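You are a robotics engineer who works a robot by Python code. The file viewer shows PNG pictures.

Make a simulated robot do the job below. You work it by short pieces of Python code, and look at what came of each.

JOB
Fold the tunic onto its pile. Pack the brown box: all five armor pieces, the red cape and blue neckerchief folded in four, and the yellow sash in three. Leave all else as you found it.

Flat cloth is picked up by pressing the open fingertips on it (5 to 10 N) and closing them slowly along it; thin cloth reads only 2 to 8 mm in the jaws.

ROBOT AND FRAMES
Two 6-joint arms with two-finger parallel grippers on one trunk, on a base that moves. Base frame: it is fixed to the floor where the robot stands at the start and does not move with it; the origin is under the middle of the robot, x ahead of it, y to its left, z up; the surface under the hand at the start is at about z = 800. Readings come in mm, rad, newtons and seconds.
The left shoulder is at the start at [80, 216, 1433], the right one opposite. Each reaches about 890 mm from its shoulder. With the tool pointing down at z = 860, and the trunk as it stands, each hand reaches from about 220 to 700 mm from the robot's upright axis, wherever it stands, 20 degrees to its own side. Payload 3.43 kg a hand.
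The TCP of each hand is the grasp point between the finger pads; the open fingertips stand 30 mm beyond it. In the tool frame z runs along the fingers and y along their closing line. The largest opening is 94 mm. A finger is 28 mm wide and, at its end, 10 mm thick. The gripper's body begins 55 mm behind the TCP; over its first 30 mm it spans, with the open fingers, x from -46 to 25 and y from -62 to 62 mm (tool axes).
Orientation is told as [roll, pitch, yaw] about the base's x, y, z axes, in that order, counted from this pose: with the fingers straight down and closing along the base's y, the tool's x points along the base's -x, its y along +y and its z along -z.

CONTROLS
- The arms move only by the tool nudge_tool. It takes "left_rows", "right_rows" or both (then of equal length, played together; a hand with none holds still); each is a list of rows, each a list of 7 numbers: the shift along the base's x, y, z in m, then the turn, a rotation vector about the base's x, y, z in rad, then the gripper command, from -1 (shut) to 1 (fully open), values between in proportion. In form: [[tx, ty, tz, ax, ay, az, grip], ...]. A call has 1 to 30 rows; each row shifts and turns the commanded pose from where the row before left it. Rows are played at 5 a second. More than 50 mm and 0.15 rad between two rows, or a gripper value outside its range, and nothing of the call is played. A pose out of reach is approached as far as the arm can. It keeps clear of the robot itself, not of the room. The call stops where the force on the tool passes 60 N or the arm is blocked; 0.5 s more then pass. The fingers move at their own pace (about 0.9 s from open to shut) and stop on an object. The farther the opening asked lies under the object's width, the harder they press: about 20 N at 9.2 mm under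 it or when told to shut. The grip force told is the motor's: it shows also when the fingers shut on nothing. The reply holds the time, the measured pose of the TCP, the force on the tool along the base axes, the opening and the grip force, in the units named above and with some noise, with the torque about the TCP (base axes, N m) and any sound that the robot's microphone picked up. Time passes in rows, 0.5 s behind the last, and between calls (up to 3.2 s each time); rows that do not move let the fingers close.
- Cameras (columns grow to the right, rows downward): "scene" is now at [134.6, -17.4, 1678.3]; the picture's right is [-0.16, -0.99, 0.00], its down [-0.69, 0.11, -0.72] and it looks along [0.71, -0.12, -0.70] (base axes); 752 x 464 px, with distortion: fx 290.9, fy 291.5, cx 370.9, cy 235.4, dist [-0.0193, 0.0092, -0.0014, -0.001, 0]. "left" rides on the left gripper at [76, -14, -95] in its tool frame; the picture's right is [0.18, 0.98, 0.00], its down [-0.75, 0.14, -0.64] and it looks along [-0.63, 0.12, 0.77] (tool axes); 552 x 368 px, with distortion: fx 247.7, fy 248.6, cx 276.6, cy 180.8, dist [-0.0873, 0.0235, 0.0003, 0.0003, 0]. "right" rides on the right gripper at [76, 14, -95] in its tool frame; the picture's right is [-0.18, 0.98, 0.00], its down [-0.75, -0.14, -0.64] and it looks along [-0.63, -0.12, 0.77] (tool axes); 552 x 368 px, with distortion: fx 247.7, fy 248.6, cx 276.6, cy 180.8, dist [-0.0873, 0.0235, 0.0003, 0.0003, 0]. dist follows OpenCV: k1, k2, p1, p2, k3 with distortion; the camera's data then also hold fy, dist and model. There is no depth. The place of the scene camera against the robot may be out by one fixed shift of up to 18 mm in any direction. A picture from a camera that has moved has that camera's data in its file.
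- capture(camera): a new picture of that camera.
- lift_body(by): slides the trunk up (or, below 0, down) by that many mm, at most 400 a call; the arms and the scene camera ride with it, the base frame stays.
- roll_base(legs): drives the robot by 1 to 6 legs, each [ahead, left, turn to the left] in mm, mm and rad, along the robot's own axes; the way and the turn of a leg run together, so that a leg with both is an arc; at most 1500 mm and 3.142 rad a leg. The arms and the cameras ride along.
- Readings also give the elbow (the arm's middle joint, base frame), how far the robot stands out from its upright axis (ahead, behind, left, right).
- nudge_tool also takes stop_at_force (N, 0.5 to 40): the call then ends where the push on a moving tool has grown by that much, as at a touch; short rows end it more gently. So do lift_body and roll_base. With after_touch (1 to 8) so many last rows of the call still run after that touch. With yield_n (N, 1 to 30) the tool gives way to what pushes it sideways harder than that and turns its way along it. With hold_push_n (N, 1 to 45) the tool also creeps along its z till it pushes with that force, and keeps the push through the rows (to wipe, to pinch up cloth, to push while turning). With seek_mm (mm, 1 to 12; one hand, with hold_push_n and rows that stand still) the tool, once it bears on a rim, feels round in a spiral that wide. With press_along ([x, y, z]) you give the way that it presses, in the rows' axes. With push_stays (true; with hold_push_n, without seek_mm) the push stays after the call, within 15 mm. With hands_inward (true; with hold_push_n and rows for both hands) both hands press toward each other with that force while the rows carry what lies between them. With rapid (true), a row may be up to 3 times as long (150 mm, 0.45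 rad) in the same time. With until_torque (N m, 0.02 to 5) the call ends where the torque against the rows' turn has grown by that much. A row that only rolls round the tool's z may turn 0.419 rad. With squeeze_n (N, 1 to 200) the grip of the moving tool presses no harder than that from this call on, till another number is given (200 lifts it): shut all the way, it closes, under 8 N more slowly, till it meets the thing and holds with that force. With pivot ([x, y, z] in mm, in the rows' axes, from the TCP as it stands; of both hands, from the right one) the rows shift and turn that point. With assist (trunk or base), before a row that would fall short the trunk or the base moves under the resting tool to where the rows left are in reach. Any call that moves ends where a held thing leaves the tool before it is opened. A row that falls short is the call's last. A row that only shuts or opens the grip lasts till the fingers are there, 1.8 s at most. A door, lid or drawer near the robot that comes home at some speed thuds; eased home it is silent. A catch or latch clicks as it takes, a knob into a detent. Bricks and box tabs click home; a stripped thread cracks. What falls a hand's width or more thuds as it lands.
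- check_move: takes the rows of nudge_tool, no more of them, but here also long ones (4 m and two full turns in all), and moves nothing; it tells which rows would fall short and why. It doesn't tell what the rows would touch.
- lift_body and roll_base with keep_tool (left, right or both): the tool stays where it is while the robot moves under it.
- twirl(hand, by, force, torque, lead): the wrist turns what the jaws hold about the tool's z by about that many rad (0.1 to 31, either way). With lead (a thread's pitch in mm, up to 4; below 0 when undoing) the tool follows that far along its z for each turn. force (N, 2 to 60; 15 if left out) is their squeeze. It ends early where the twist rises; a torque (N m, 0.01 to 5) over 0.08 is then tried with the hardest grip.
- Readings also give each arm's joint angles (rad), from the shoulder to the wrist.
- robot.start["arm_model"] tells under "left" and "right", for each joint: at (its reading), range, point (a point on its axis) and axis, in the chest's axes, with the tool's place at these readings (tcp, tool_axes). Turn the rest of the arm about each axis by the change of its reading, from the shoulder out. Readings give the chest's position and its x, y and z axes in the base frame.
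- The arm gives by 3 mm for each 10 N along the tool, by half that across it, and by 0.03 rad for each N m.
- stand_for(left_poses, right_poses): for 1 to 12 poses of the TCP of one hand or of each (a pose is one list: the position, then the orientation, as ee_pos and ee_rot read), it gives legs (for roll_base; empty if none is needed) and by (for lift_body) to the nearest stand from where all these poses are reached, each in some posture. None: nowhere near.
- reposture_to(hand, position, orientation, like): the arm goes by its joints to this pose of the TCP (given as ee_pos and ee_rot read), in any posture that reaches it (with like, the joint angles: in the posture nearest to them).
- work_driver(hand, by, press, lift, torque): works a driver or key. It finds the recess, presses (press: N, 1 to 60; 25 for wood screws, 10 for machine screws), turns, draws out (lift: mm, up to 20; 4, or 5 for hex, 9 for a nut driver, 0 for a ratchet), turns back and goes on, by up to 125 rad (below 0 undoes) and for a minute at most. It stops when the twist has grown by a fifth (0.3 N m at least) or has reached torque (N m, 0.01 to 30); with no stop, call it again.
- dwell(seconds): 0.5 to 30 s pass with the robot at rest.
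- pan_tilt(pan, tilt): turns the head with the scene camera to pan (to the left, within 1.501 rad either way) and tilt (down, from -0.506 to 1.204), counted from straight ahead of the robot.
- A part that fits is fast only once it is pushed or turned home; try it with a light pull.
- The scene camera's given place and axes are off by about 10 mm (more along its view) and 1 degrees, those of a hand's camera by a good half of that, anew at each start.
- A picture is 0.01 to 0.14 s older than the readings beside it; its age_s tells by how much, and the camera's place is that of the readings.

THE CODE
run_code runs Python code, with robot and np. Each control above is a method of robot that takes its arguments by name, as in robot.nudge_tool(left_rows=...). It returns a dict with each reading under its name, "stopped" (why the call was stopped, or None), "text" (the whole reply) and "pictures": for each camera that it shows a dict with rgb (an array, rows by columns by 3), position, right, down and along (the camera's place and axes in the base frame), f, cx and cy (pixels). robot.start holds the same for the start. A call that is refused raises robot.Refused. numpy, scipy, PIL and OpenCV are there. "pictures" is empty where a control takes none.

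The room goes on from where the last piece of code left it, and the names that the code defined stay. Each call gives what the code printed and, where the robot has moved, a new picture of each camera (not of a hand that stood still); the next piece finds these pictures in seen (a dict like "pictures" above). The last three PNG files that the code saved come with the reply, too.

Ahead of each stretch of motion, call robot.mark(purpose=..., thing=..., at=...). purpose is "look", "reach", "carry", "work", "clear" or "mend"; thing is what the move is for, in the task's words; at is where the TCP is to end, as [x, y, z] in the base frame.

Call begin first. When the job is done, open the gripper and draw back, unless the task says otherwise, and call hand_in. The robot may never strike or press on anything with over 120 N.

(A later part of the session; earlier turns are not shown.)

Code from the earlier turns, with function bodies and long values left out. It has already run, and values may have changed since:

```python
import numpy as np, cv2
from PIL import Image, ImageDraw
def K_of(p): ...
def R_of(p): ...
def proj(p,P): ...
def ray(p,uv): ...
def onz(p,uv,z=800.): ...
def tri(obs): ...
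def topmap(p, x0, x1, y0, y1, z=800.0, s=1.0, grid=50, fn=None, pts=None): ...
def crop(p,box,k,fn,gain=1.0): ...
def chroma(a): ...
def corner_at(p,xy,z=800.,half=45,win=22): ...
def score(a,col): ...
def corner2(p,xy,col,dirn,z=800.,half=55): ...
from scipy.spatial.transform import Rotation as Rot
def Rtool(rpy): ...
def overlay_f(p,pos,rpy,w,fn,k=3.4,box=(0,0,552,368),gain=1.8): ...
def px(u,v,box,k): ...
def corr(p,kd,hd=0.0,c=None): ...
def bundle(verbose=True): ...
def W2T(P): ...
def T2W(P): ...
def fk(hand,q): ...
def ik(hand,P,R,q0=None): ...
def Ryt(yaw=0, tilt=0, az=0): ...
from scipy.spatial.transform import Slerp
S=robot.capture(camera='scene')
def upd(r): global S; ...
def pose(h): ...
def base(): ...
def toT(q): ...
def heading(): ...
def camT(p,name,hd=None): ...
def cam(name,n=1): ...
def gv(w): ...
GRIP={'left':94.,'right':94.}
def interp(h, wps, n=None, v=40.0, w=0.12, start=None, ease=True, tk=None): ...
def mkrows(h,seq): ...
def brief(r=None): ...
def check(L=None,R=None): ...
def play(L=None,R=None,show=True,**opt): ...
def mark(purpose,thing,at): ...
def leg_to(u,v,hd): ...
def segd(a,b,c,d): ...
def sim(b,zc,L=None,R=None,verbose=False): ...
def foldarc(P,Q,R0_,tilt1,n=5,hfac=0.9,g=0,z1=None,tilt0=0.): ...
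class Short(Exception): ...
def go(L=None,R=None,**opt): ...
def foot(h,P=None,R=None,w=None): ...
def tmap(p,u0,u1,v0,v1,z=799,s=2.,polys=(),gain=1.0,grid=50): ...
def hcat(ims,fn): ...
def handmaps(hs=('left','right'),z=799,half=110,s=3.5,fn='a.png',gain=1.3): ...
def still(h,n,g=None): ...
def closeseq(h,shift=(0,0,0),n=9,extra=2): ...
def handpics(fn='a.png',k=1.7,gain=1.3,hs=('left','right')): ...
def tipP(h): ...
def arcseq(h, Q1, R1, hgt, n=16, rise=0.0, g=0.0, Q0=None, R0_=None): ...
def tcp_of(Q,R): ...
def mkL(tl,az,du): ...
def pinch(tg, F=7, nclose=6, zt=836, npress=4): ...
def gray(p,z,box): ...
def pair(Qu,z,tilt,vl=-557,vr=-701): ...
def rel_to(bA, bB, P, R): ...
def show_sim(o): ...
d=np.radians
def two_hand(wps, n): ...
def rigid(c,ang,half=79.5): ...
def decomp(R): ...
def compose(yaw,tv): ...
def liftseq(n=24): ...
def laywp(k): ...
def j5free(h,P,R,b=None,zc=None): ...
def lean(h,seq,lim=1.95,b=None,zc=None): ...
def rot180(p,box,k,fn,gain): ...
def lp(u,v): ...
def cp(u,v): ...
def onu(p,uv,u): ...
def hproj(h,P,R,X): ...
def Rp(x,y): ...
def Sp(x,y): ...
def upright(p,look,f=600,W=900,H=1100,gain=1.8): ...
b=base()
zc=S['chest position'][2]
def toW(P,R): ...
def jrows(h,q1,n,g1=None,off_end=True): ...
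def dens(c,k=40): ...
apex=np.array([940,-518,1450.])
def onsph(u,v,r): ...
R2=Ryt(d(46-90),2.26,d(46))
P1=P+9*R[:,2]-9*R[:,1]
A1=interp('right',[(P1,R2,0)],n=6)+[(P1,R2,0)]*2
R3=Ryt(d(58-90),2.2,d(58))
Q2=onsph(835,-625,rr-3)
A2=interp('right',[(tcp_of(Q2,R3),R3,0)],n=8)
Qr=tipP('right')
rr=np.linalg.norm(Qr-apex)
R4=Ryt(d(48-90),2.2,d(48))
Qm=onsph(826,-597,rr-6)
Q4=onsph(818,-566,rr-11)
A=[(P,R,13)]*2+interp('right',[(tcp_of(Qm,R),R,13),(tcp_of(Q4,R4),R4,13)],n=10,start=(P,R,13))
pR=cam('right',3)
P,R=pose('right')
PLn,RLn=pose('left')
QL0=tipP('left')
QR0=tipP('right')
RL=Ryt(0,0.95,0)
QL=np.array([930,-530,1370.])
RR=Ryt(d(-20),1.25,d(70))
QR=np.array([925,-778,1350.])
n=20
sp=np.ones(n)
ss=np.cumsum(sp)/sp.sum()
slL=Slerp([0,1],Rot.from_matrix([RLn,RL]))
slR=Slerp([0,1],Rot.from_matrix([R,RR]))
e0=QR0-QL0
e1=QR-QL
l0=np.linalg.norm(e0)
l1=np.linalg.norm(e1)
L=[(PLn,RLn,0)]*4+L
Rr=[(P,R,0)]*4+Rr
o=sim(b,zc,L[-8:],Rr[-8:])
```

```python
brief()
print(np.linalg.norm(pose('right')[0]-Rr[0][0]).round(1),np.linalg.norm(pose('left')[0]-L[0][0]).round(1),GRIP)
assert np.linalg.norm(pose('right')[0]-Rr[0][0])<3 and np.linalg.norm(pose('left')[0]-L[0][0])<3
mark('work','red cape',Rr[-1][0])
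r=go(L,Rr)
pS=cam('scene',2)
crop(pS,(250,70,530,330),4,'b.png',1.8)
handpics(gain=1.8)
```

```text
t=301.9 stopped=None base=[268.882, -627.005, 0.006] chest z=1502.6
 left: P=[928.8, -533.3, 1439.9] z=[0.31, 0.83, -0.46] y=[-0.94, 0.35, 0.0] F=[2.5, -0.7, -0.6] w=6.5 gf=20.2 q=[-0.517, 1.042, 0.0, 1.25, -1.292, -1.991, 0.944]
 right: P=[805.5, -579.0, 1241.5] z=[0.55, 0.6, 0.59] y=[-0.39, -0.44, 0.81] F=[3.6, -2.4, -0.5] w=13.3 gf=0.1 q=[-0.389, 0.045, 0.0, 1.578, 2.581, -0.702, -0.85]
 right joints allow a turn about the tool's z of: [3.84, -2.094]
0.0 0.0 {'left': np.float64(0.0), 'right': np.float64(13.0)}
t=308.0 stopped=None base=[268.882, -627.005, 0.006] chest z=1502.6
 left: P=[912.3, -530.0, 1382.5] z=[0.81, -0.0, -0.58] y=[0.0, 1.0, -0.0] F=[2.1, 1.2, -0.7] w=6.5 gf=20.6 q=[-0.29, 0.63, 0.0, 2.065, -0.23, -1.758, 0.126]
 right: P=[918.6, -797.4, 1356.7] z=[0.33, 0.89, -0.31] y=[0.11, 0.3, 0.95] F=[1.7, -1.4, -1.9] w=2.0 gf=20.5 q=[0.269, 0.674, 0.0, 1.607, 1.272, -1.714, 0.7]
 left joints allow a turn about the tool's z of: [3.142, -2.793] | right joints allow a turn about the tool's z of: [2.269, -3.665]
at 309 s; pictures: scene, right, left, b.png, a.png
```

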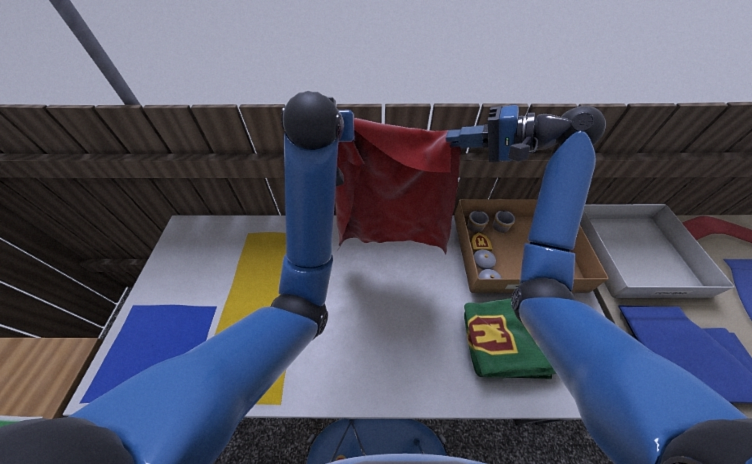

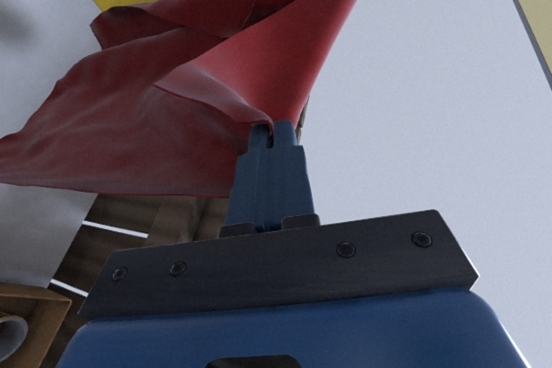

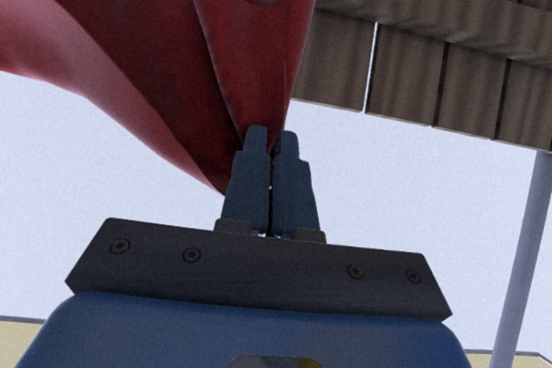

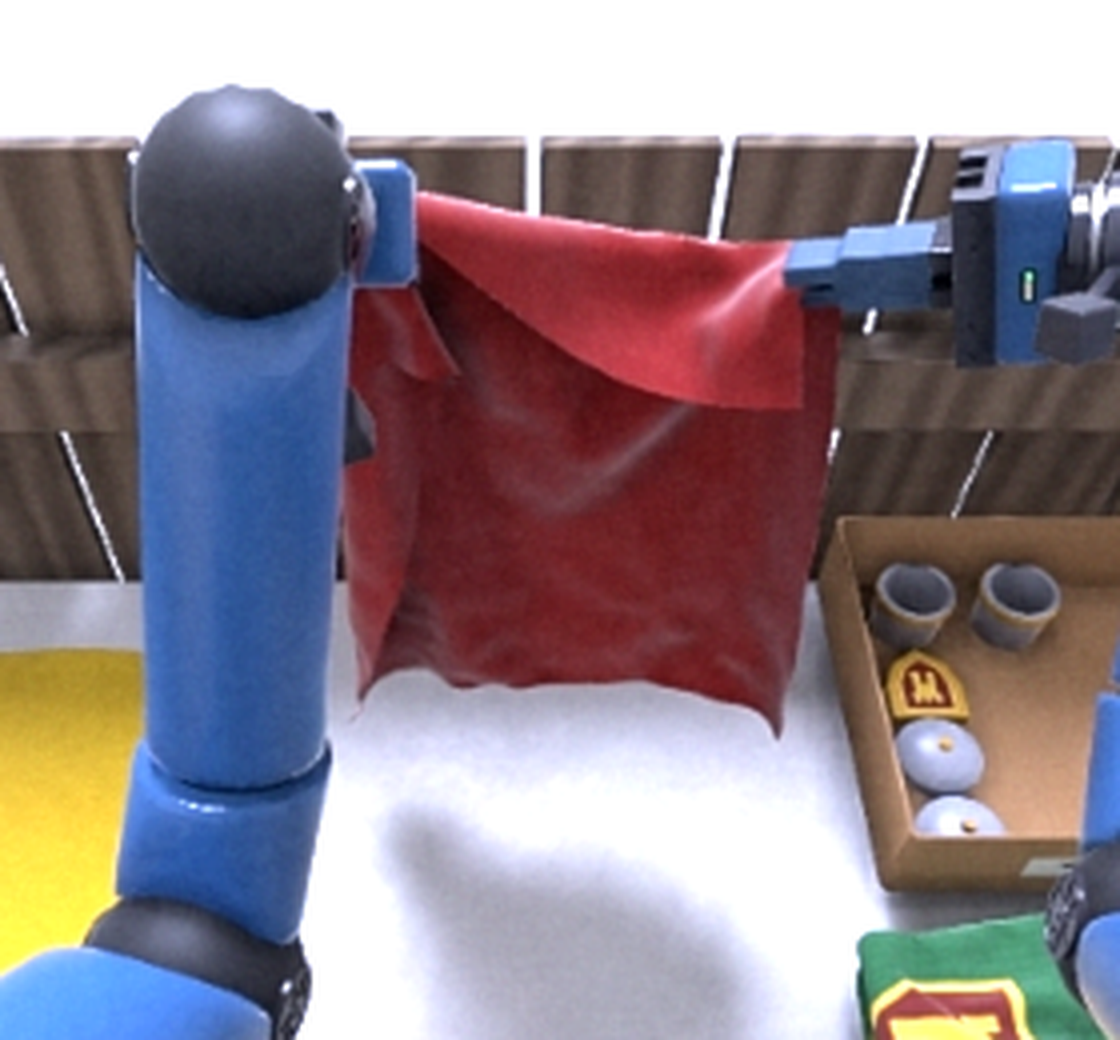

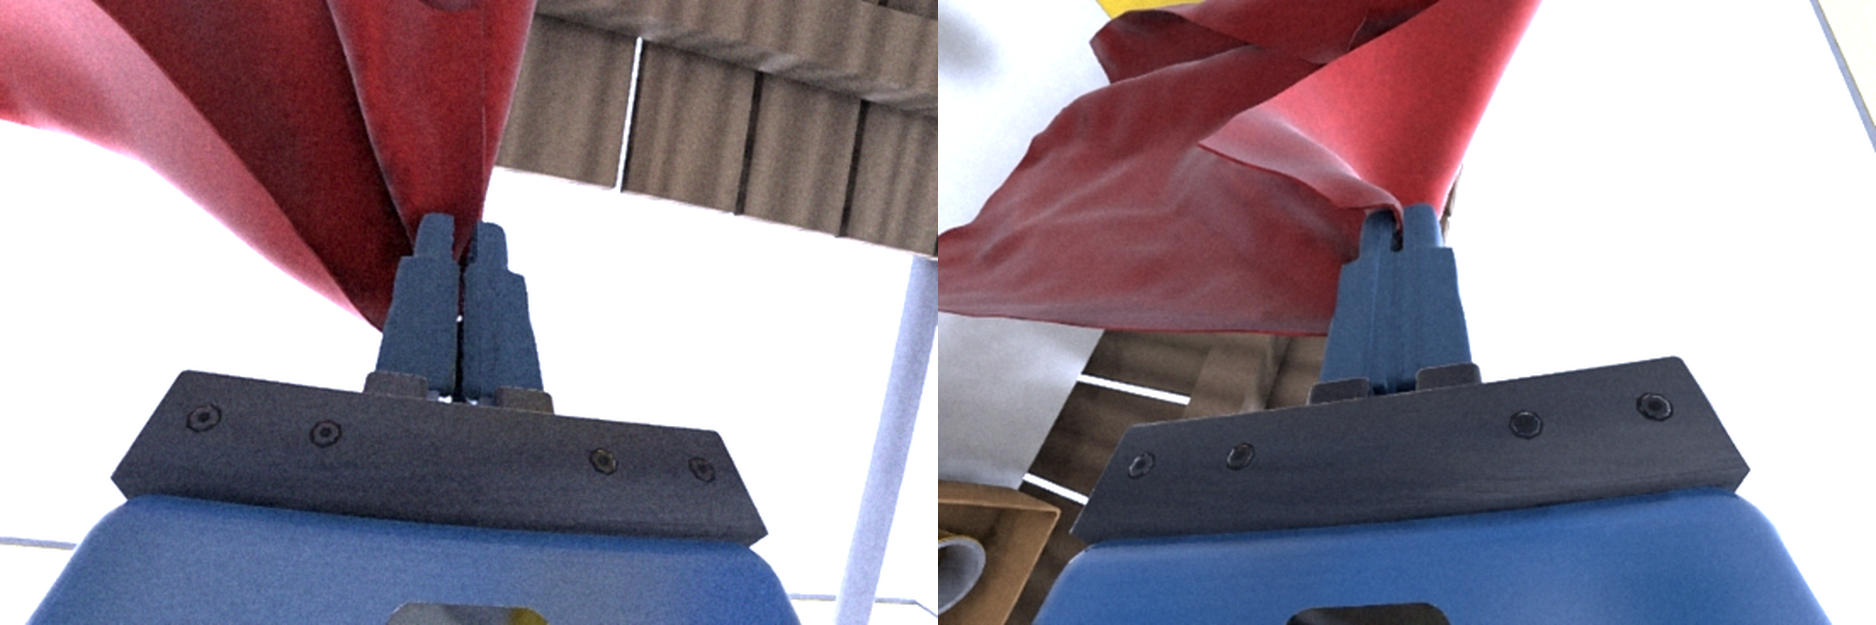

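```python
pS=cam('scene',3); pR=cam('right',3)
crop(pS,(325,110,475,270),7,'b.png',1.9)
crop(pR,(0,0,360,230),4,'a.png',1.9)
for uv in [(445,254),(339,250),(390,241),(450,172),(365,164)]:
    print(uv,[np.round(onu(pS,[uv],u)[0]) for u in (880,920,960)])
```

```text
(445, 254) [array([ 880., -833.,  967.]), array([ 920., -851.,  906.]), array([ 960., -869.,  845.])]
(339, 250) [array([ 880., -509.,  988.]), array([ 920., -500.,  929.]), array([ 960., -491.,  869.])]
(390, 241) [array([ 880., -661., 1035.]), array([ 920., -664.,  980.]), array([ 960., -668.,  924.])]
(450, 172) [array([ 880., -780., 1293.]), array([ 920., -793., 1258.]), array([ 960., -807., 1224.])]
(365, 164) [array([ 880., -595., 1315.]), array([ 920., -593., 1282.]), array([ 960., -592., 1249.])]
at 310 s; pictures: b.png, a.png
```

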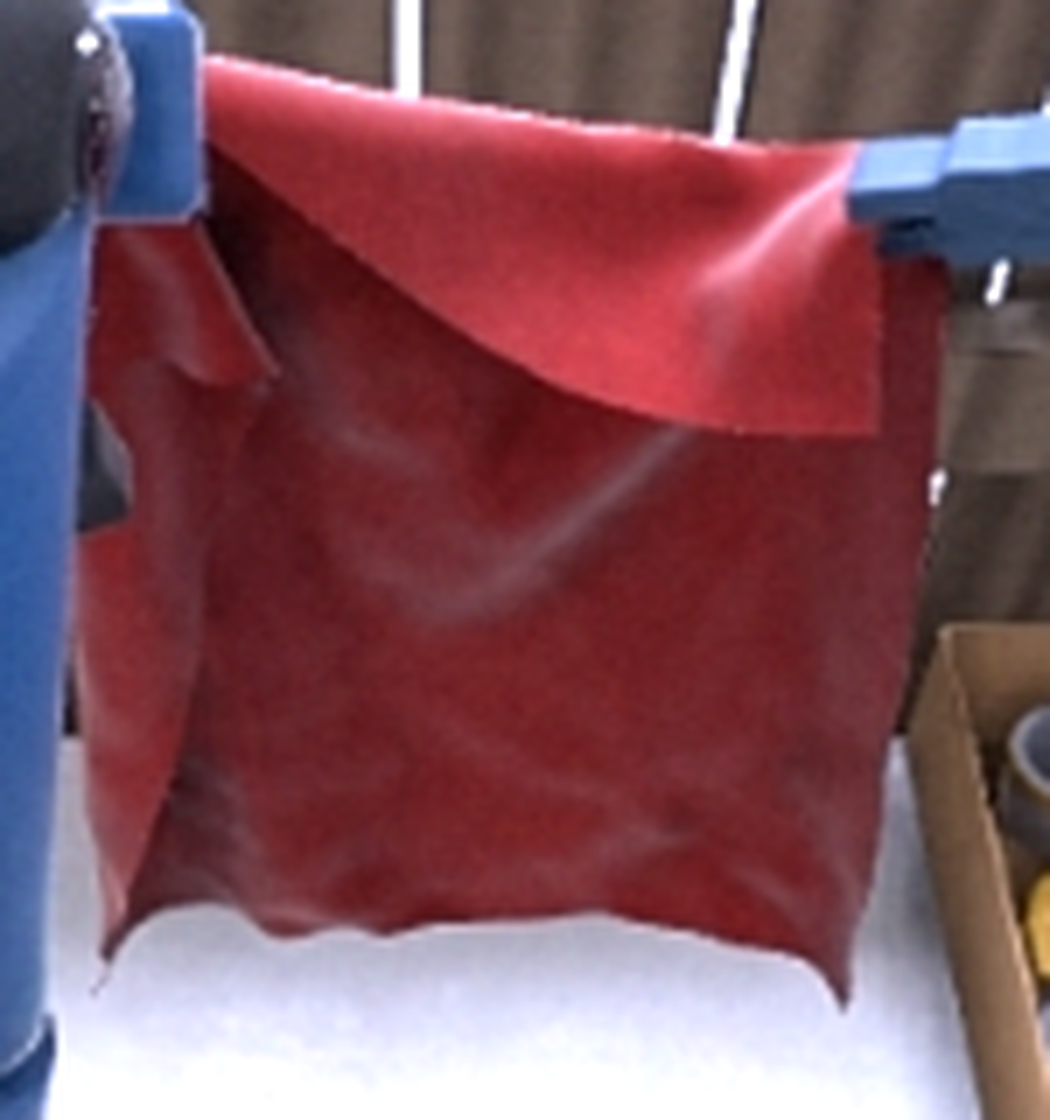

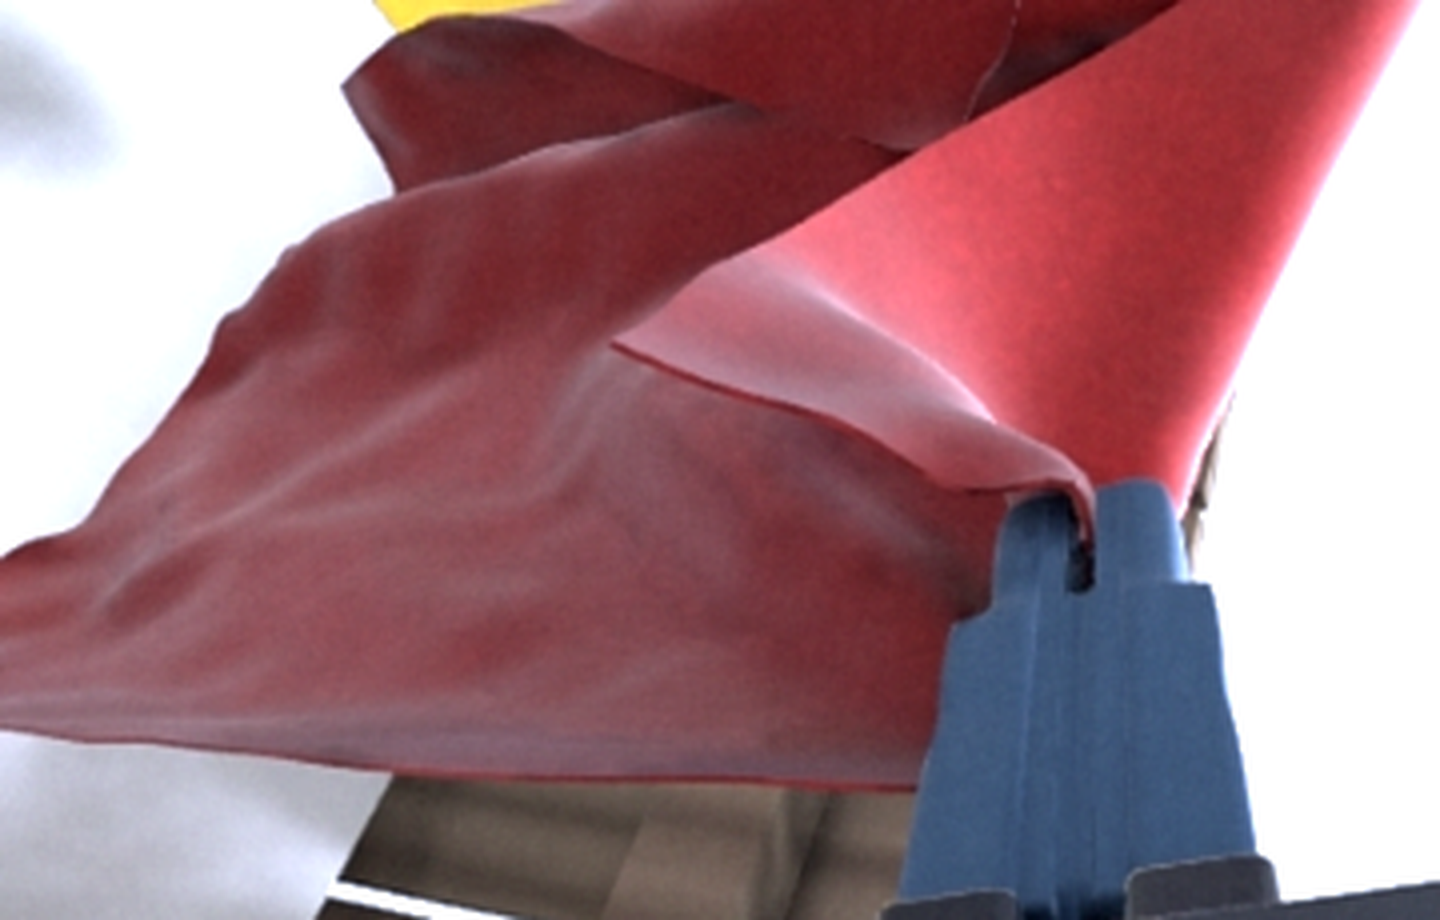

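```python
bB=np.array([125,-630,0.0]); zcB=1395
bA=base(); dz=zcB-S['chest position'][2]
def after(h,bA,bB,dz):
    P,R=pose(h); P2,R2=rel_to(bB,bA,P,R); return P2+[0,0,dz],R2,GRIP[h]
sL=after('left',bA,bB,dz); sR=after('right',bA,bB,dz); print(sL[0],sR[0])
def wp(Q,R,g=0): return (tcp_of(np.array(Q,float),R),R,g)
def lay1(sL=None,sR=None):
    WL=[wp((640,-512,1262),Ryt(0,0.85,0)),wp((575,-505,1215),Ryt(0,0.75,0)),wp((625,-510,1150),Ryt(0,0.7,0)),wp((925,-540,865),Ryt(0,0.8,0))]
    WR=[wp((640,-760,1250),Ryt(d(-25),1.15,d(62))),wp((575,-753,1203),Ryt(d(-25),1.1,d(60))),wp((625,-758,1140),Ryt(d(-28),1.05,d(55))),wp((925,-788,858),Ryt(d(-35),0.95,d(40)))]
    tk=[0,0.2,0.34,0.46,1]
    return interp('left',WL,n=28,tk=tk,start=sL),interp('right',WR,n=28,tk=tk,start=sR)
L,Rr=lay1(sL,sR); o=sim(bB,zcB,L,Rr); show_sim(o); print(np.array(o)[[5,9,12,20,27]])
```

```text
[ 769.01402697 -536.90444124 1274.9       ] [ 773.65010053 -804.24390114 1249.1       ]
err 50.8 20.7 elbow 0.41 2.57 0.22 2.47 j5 -2.01 -1.89 col 250.0 281.0 gap 282.0
[[ 2.64e+01  2.54e+00 -2.01e+00  2.90e+02  0.00e+00  2.28e+00 -1.86e+00
   3.64e+02  3.05e+02]
 [ 4.66e+01  2.57e+00 -2.01e+00  2.50e+02  0.00e+00  2.47e+00 -1.88e+00
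   2.97e+02  2.87e+02]
 [ 4.00e-01  2.45e+00 -2.01e+00  2.62e+02  0.00e+00  2.30e+00 -1.73e+00
   2.82e+02  3.01e+02]
 [ 0.00e+00  1.73e+00 -1.26e+00  2.76e+02  0.00e+00  1.56e+00 -1.25e+00
   3.18e+02  2.92e+02]
 [ 0.00e+00  4.10e-01 -4.50e-01  3.90e+02  2.07e+01  2.20e-01 -6.30e-01
   4.49e+02  2.82e+02]]
at 310 s; pictures: none, as the robot has not moved
```

```python
def lay1(sL=None,sR=None,u0=590,tl=0.9):
    WL=[wp((u0+60,-508,1250),Ryt(0,tl,0)),wp((u0,-500,1205),Ryt(0,tl-0.08,0)),wp((u0+45,-505,1145),Ryt(0,tl-0.15,0)),wp((u0+310,-535,872),Ryt(0,0.95,0))]
    WR=[wp((u0+60,-756,1238),Ryt(d(-25),1.15,d(62))),wp((u0,-748,1193),Ryt(d(-25),1.1,d(60))),wp((u0+45,-753,1135),Ryt(d(-28),1.05,d(55))),wp((u0+310,-783,866),Ryt(d(-40),1.05,d(33)))]
    tk=[0,0.18,0.32,0.45,1]
    return interp('left',WL,n=26,tk=tk,start=sL),interp('right',WR,n=26,tk=tk,start=sR)
for bu in (80,110):
  for zcB in (1390,1420):
    bB=np.array([bu,-630,0.0]); dz=zcB-S['chest position'][2]
    sL=after('left',bA,bB,dz); sR=after('right',bA,bB,dz)
    L,Rr=lay1(sL,sR); print(bu,zcB,end=' '); show_sim(sim(bB,zcB,L,Rr))
```

```text
80 1390 err 10.2 20.8 elbow 0.22 2.53 0.22 2.29 j5 -2.01 -1.82 col 273.0 307.0 gap 280.0
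80 1420 err 19.2 36.8 elbow 0.22 2.51 0.22 2.26 j5 -1.97 -1.77 col 264.0 296.0 gap 280.0
110 1390 err 23.6 0.0 elbow 0.73 2.57 0.32 2.38 j5 -2.01 -1.85 col 259.0 290.0 gap 282.0
110 1420 err 10.7 15.6 elbow 0.43 2.57 0.22 2.35 j5 -2.01 -1.8 col 251.0 278.0 gap 280.0
at 310 s; pictures: none, as the robot has not moved
```

```python
def lay1(sL=None,sR=None,u0=600):
    WL=[wp((u0+55,-508,1250),Ryt(0,0.98,0)),wp((u0,-500,1200),Ryt(0,0.85,0)),wp((u0+45,-505,1140),Ryt(0,0.78,0)),wp((u0+298,-535,880),Ryt(0,1.0,0))]
    WR=[wp((u0+55,-756,1238),Ryt(d(-25),1.15,d(62))),wp((u0,-748,1188),Ryt(d(-25),1.1,d(60))),wp((u0+45,-753,1130),Ryt(d(-28),1.05,d(55))),wp((u0+298,-783,874),Ryt(d(-45),1.1,d(30)))]
    tk=[0,0.18,0.32,0.45,1]
    return interp('left',WL,n=26,tk=tk,start=sL),interp('right',WR,n=26,tk=tk,start=sR)
bB=np.array([105,-630,0.0]); zcB=1405; dz=zcB-S['chest position'][2]
L,Rr=lay1(after('left',bA,bB,dz),after('right',bA,bB,dz)); show_sim(sim(bB,zcB,L,Rr))
mark('carry','red cape',after('left',bA,bB,dz)[0])
r=upd(robot.roll_base(legs=[leg_to(*bB)])); r=upd(robot.lift_body(by=float(dz))); brief(r)
L,Rr=lay1(); show_sim(sim(base(),S['chest position'][2],L,Rr)); print(check(L,Rr))
```

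```text
err 3.8 3.2 elbow 0.64 2.57 0.22 2.32 j5 -1.99 -1.81 col 256.0 289.0 gap 280.0
t=313.9 stopped=None base=[109.187, -631.89, 0.001] chest z=1404.8
 left: P=[751.6, -537.3, 1286.3] z=[0.81, -0.01, -0.58] y=[0.01, 1.0, -0.0] F=[2.5, 1.6, -0.4] w=6.5 gf=20.2 q=[-0.291, 0.634, 0.0, 2.065, -0.234, -1.761, 0.127]
 right: P=[756.9, -804.3, 1260.2] z=[0.33, 0.89, -0.31] y=[0.11, 0.3, 0.95] F=[1.8, -2.1, -1.5] w=2.0 gf=19.9 q=[0.271, 0.675, 0.0, 1.609, 1.274, -1.716, 0.703]
err 7.5 0.0 elbow 0.68 2.57 0.25 2.33 j5 -2.0 -1.81 col 255.0 286.0 gap 280.0
left hand would fall short: row 7, 8 (row 7: joint 3 at its end (1 is at the shoulder); short by 5.0 mm and 0.0 rad; another posture of the arm reaches the last pose; with assist the robot looks for a place from which the rows are in reach)
right hand would fall short: row 26 (row 26: the arm is stretched; short by 3.0 mm and 0.0 rad; the last pose is in reach with the trunk moved by -100.0 mm; with assist the robot looks for a place from which the rows are in reach)
at 315 s; pictures: scene, right, left
```

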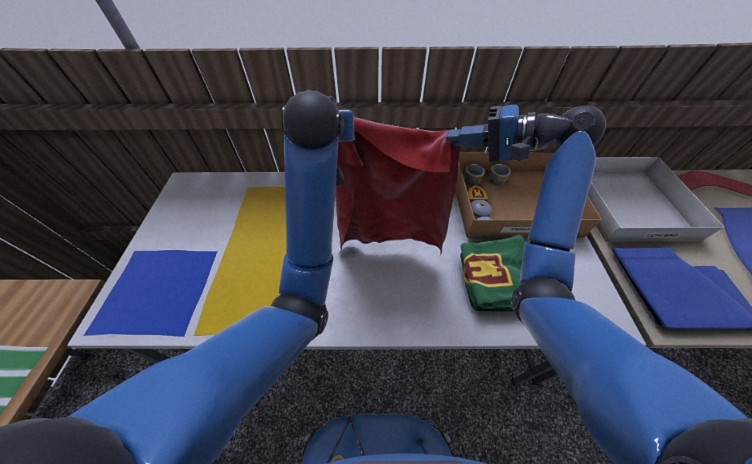

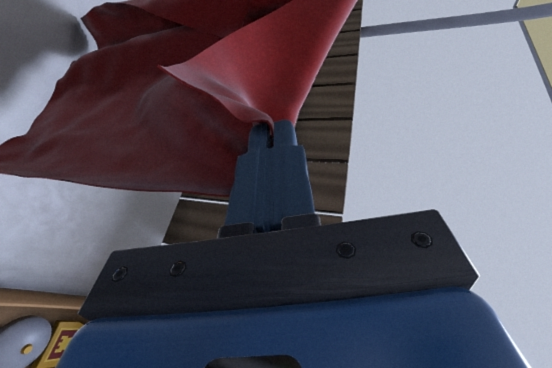

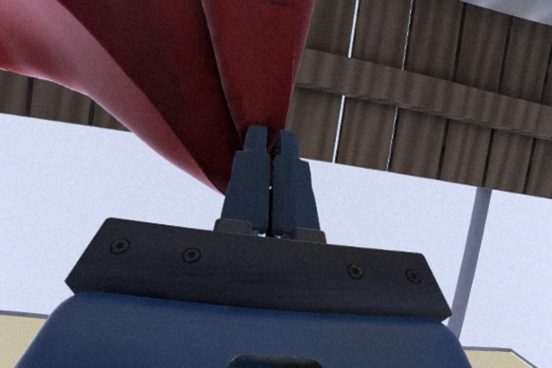

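```python
def lay1(u0=622):
    WL=[wp((u0,-502,1268),Ryt(0,1.03,0)),wp((u0+35,-503,1222),Ryt(0,0.9,0)),wp((u0+175,-520,1070),Ryt(0,0.8,0)),wp((890,-535,880),Ryt(0,1.0,0))]
    WR=[wp((u0,-750,1252),Ryt(d(-25),1.15,d(60))),wp((u0+35,-751,1208),Ryt(d(-25),1.1,d(58))),wp((u0+175,-768,1060),Ryt(d(-35),1.08,d(45))),wp((888,-783,876),Ryt(d(-45),1.1,d(28)))]
    tk=[0,0.27,0.41,0.7,1]
    return interp('left',WL,n=26,tk=tk),interp('right',WR,n=26,tk=tk)
L,Rr=lay1(); show_sim(sim(base(),S['chest position'][2],L,Rr))
mark('carry','red cape',L[-1][0])
r=go(L,Rr)
pS=cam('scene',2)
crop(pS,(250,150,530,370),4,'b.png',1.6)
```

```text
err 11.1 0.0 elbow 0.76 2.57 0.6 2.31 j5 -1.98 -1.83 col 288.0 330.0 gap 278.0
Traceback (most recent call last):
  File "code106", line 8, in <module>
    r=go(L,Rr)
  File "code16", line 9, in go
    if 'short' in t or 'meet' in t: raise Short(t)
                                    ^^^^^^^^^^^^^^
Short: left hand would fall short: row 6, 7 (row 6: joint 3 at its end (1 is at the shoulder); short by 7.0 mm and 0.0 rad; another posture of the arm reaches the last pose; with assist the robot looks for a place from which the rows are in reach)
at 315 s; pictures: scene
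```

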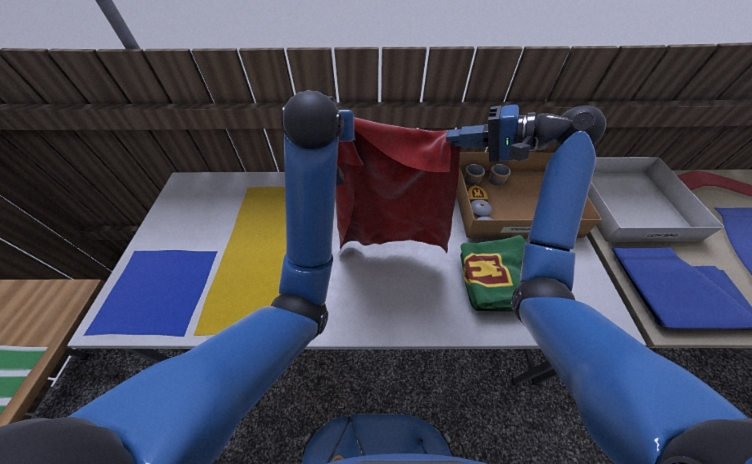

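```python
L,Rr=lay1(637); show_sim(sim(base(),S['chest position'][2],L,Rr))
r=go(L,Rr)
pS=cam('scene',2)
crop(pS,(250,150,530,370),4,'b.png',1.6)
```

```text
err 0.0 0.0 elbow 0.76 2.56 0.6 2.26 j5 -1.95 -1.81 col 290.0 339.0 gap 278.0
t=322.2 stopped=None base=[109.087, -631.896, 0.001] chest z=1404.8
 left: P=[872.0, -534.5, 891.9] z=[0.84, -0.0, -0.54] y=[0.0, 1.0, -0.0] F=[2.0, 0.9, 0.5] w=6.5 gf=19.9 q=[-0.225, 0.572, 0.0, 0.737, -0.552, -0.367, 0.646]
 right: P=[870.1, -791.3, 885.4] z=[0.79, 0.42, -0.45] y=[0.24, 0.46, 0.85] F=[1.1, 0.3, -1.3] w=2.0 gf=19.8 q=[0.056, 0.621, 0.0, 0.562, 1.3, -0.501, -0.26]
 left joints allow a turn about the tool's z of: [3.665, -2.269] | right joints allow a turn about the tool's z of: [3.142, -2.793]
at 322 s; pictures: scene, right, left, b.png
```

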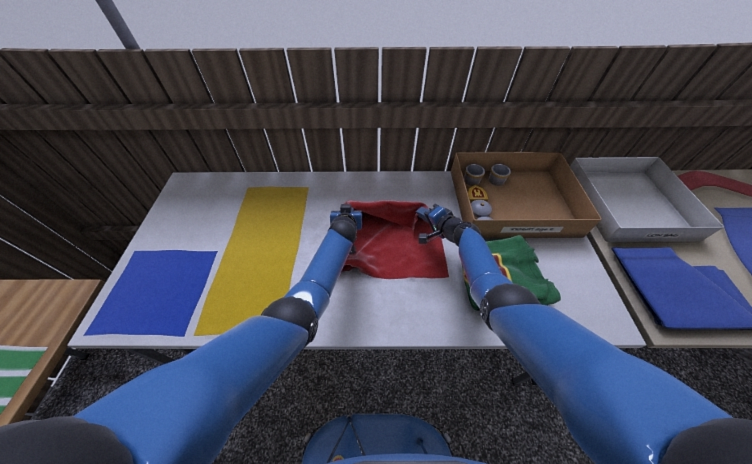

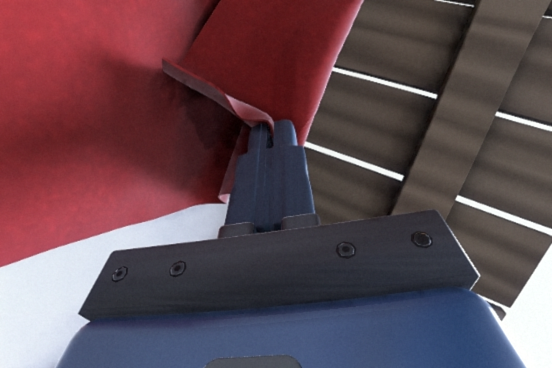

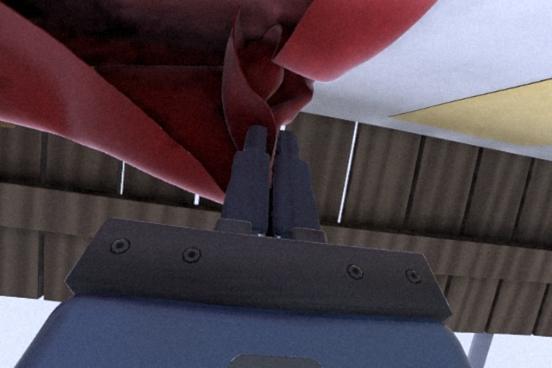

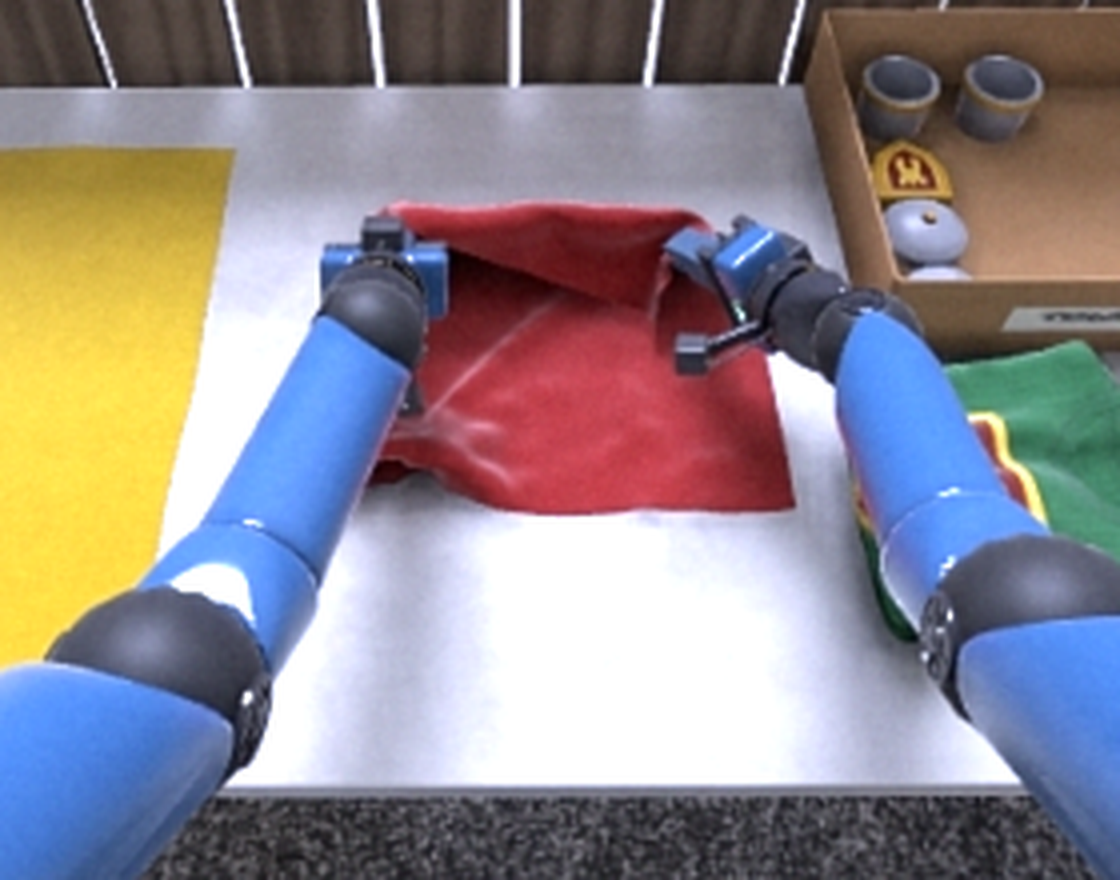

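```python
b=base(); zc=S['chest position'][2]
Aw=onz(pS,[(250+793/4,150+505/4)],801)[0]; print(Aw)
PL,RL=pose('left'); PR,RR=pose('right')
L=[(PL,RL,26)]*3+interp('left',[(PL-35*RL[:,2]+[0,0,12],RL,26),((745,-490,985),Ryt(d(-45),0.45,0),26),((660,-450,960),Ryt(d(-90),0.0,0),26)],n=19,start=(PL,RL,26),tk=[0,0.18,0.6,1])
Rr=[(PR,RR,22)]*3+interp('right',[(PR-40*RR[:,2]+[0,0,3],RR,22),((750,-835,985),Ryt(d(15),0.55,d(25)),26),((655,-820,940),Ryt(d(90),0.0,0),26)],n=19,start=(PR,RR,22),tk=[0,0.18,0.56,1])
show_sim(sim(b,zc,L,Rr)); a=np.array(mkrows('right',Rr)); print(np.linalg.norm(a[:,3:6],axis=1).max()); print(check(L,Rr))
```

```text
[ 678.49498061 -857.47682755  801.        ]
err 0.0 0.0 elbow 0.75 1.64 0.59 1.62 j5 -1.96 -1.91 col 302.0 313.0 gap 278.0
0.18234127346012372
every row is in reach
at 323 s; pictures: scene
```

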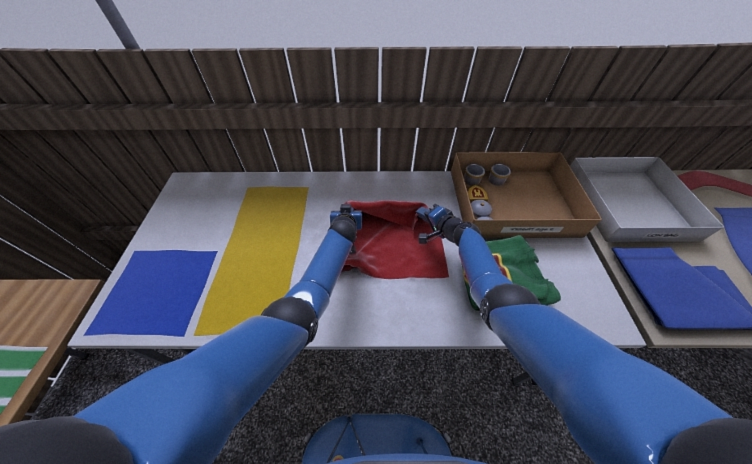

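```python
L=[(PL,RL,26)]*3+interp('left',[(PL-35*RL[:,2]+[0,0,12],RL,26),((765,-495,980),Ryt(d(-45),0.45,0),26),((700,-465,950),Ryt(d(-90),0.0,0),26)],n=23,start=(PL,RL,26),tk=[0,0.15,0.6,1])
Rr=[(PR,RR,22)]*3+interp('right',[(PR-40*RR[:,2]+[0,0,3],RR,22),((765,-830,980),Ryt(d(20),0.55,d(25)),26),((692,-838,935),Ryt(d(90),0.0,0),26)],n=23,start=(PR,RR,22),tk=[0,0.15,0.57,1])
mark('reach','red cape',Rr[-1][0])
r=go(L,Rr)
pS=cam('scene',2)
crop(pS,(250,150,530,370),4,'b.png',1.6)
handmaps(half=130,s=3.2,gain=1.5)
```

```text
t=329.4 stopped=None base=[109.087, -631.896, 0.001] chest z=1404.8
 left: P=[699.6, -464.8, 949.9] z=[-0.0, 0.0, -1.0] y=[1.0, -0.0, -0.0] F=[1.8, 0.2, -1.0] w=26.5 gf=0.0 q=[-0.094, 0.476, 0.0, 1.384, -0.002, -1.862, -1.478]
 right: P=[692.0, -837.8, 935.6] z=[0.0, -0.0, -1.0] y=[-1.0, 0.01, -0.0] F=[2.7, 0.2, -0.7] w=25.8 gf=0.1 q=[-0.021, 0.44, 0.0, 1.398, 0.0, -1.836, -1.545]
 left joints allow a turn about the tool's z of: [1.396, -4.363] | right joints allow a turn about the tool's z of: [4.538, -1.396]
at 329 s; pictures: scene, right, left, b.png, a.png
```

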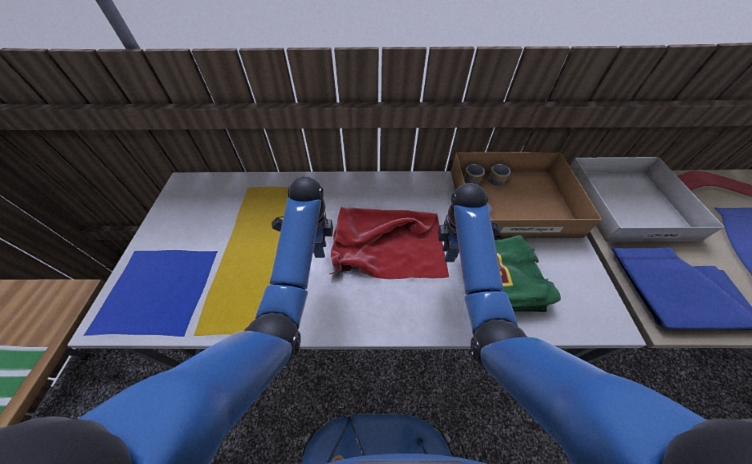

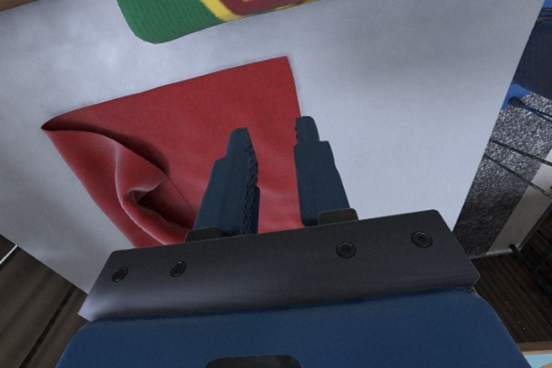

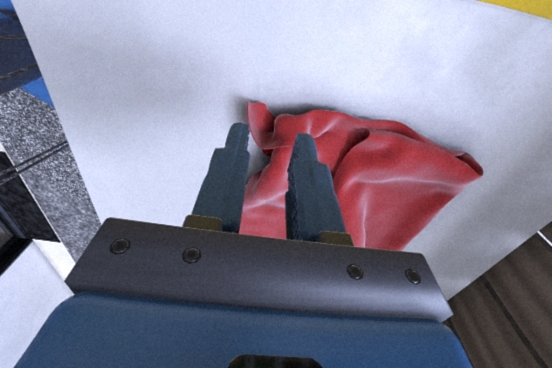

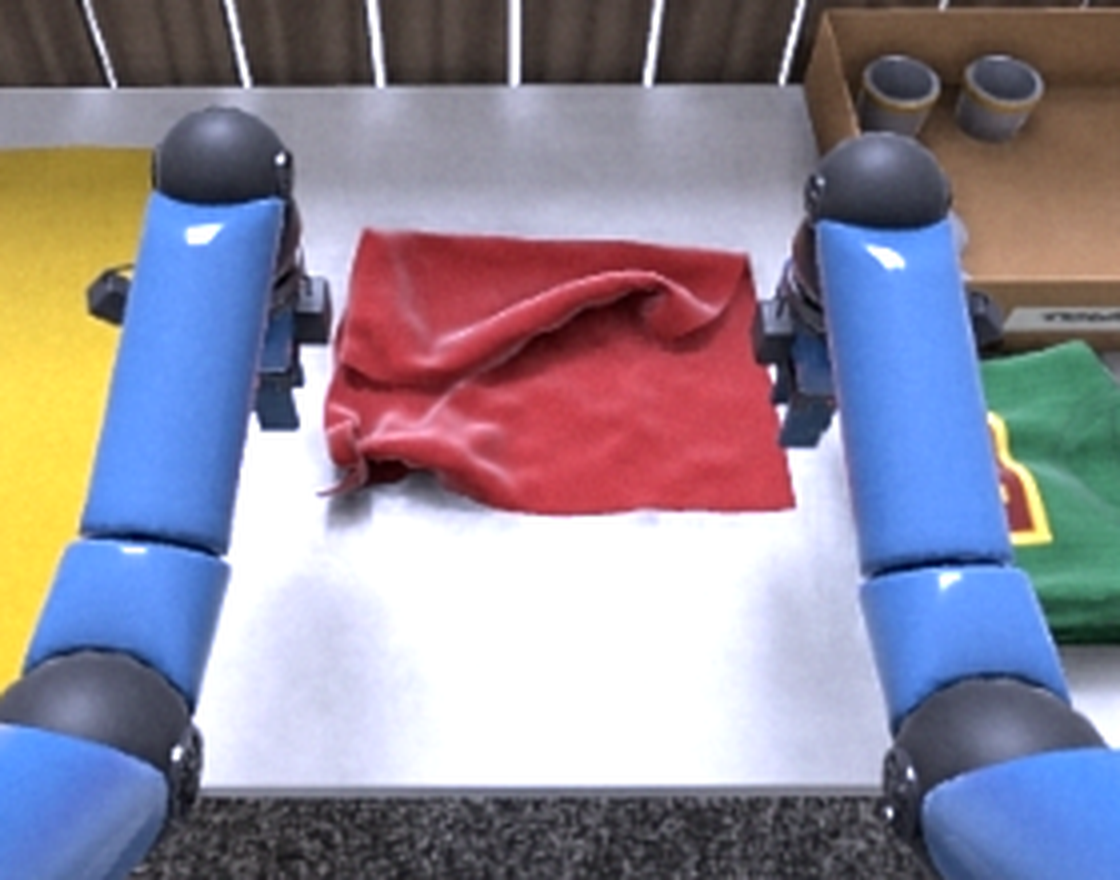

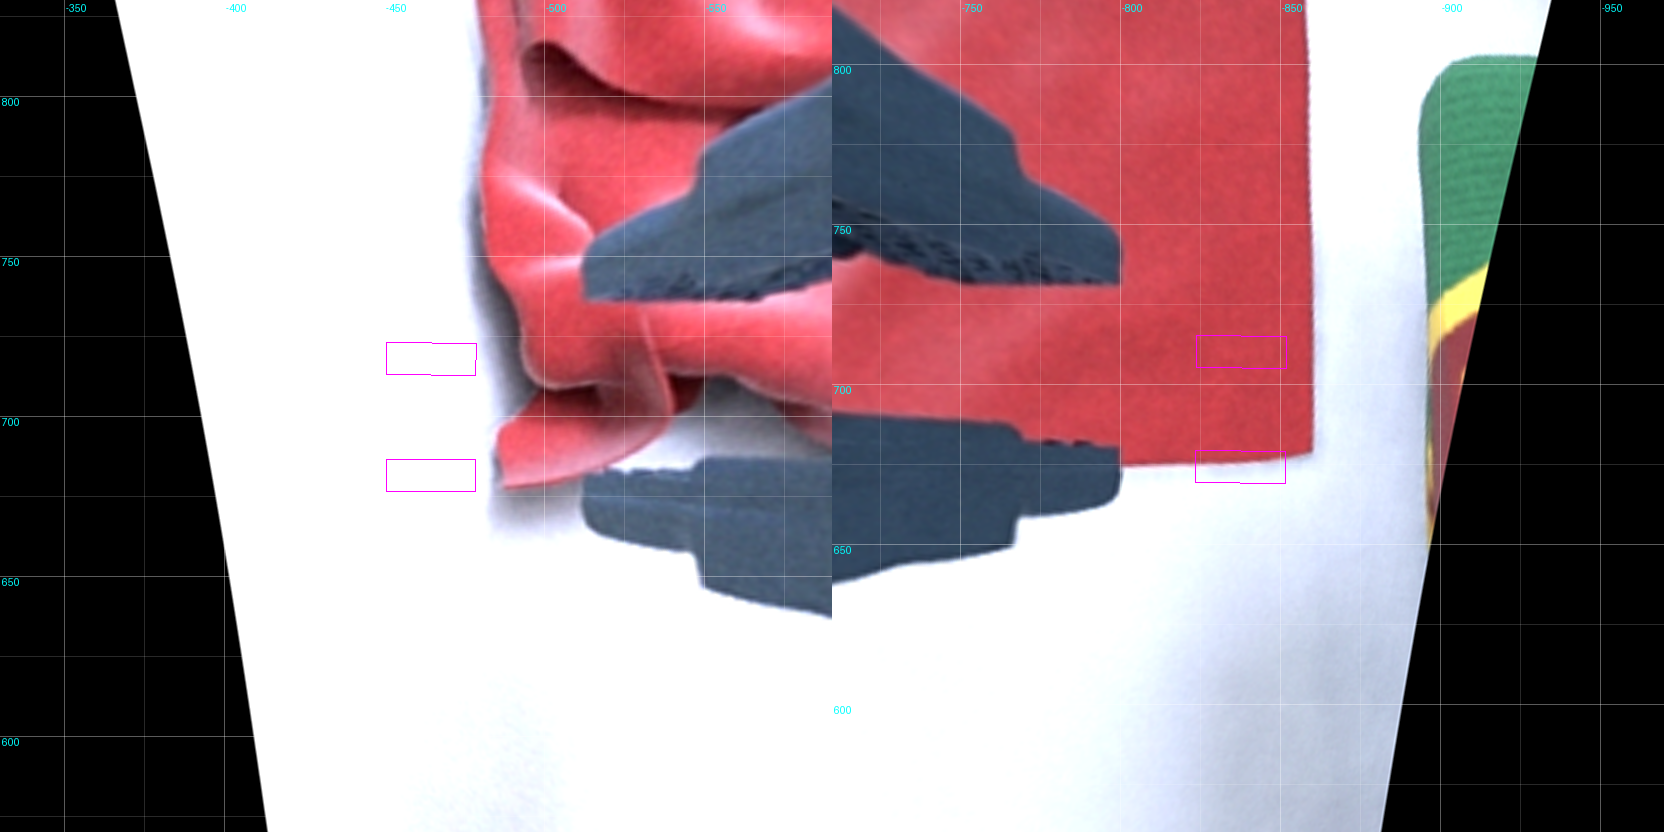

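```python
pL=cam('left',4); pS=cam('scene',6)
a=Image.fromarray(np.clip(pL['rgb']*1.4,0,255).astype(np.uint8)).crop((225,85,335,185)).resize((990,900),Image.LANCZOS)
c=Image.fromarray(np.clip(pS['rgb']*1.7,0,255).astype(np.uint8)).crop((320,240,370,290)).resize((900,900),Image.BICUBIC)
hcat([a,c],'a.png')
```

```text
at 329 s; pictures: a.png
```

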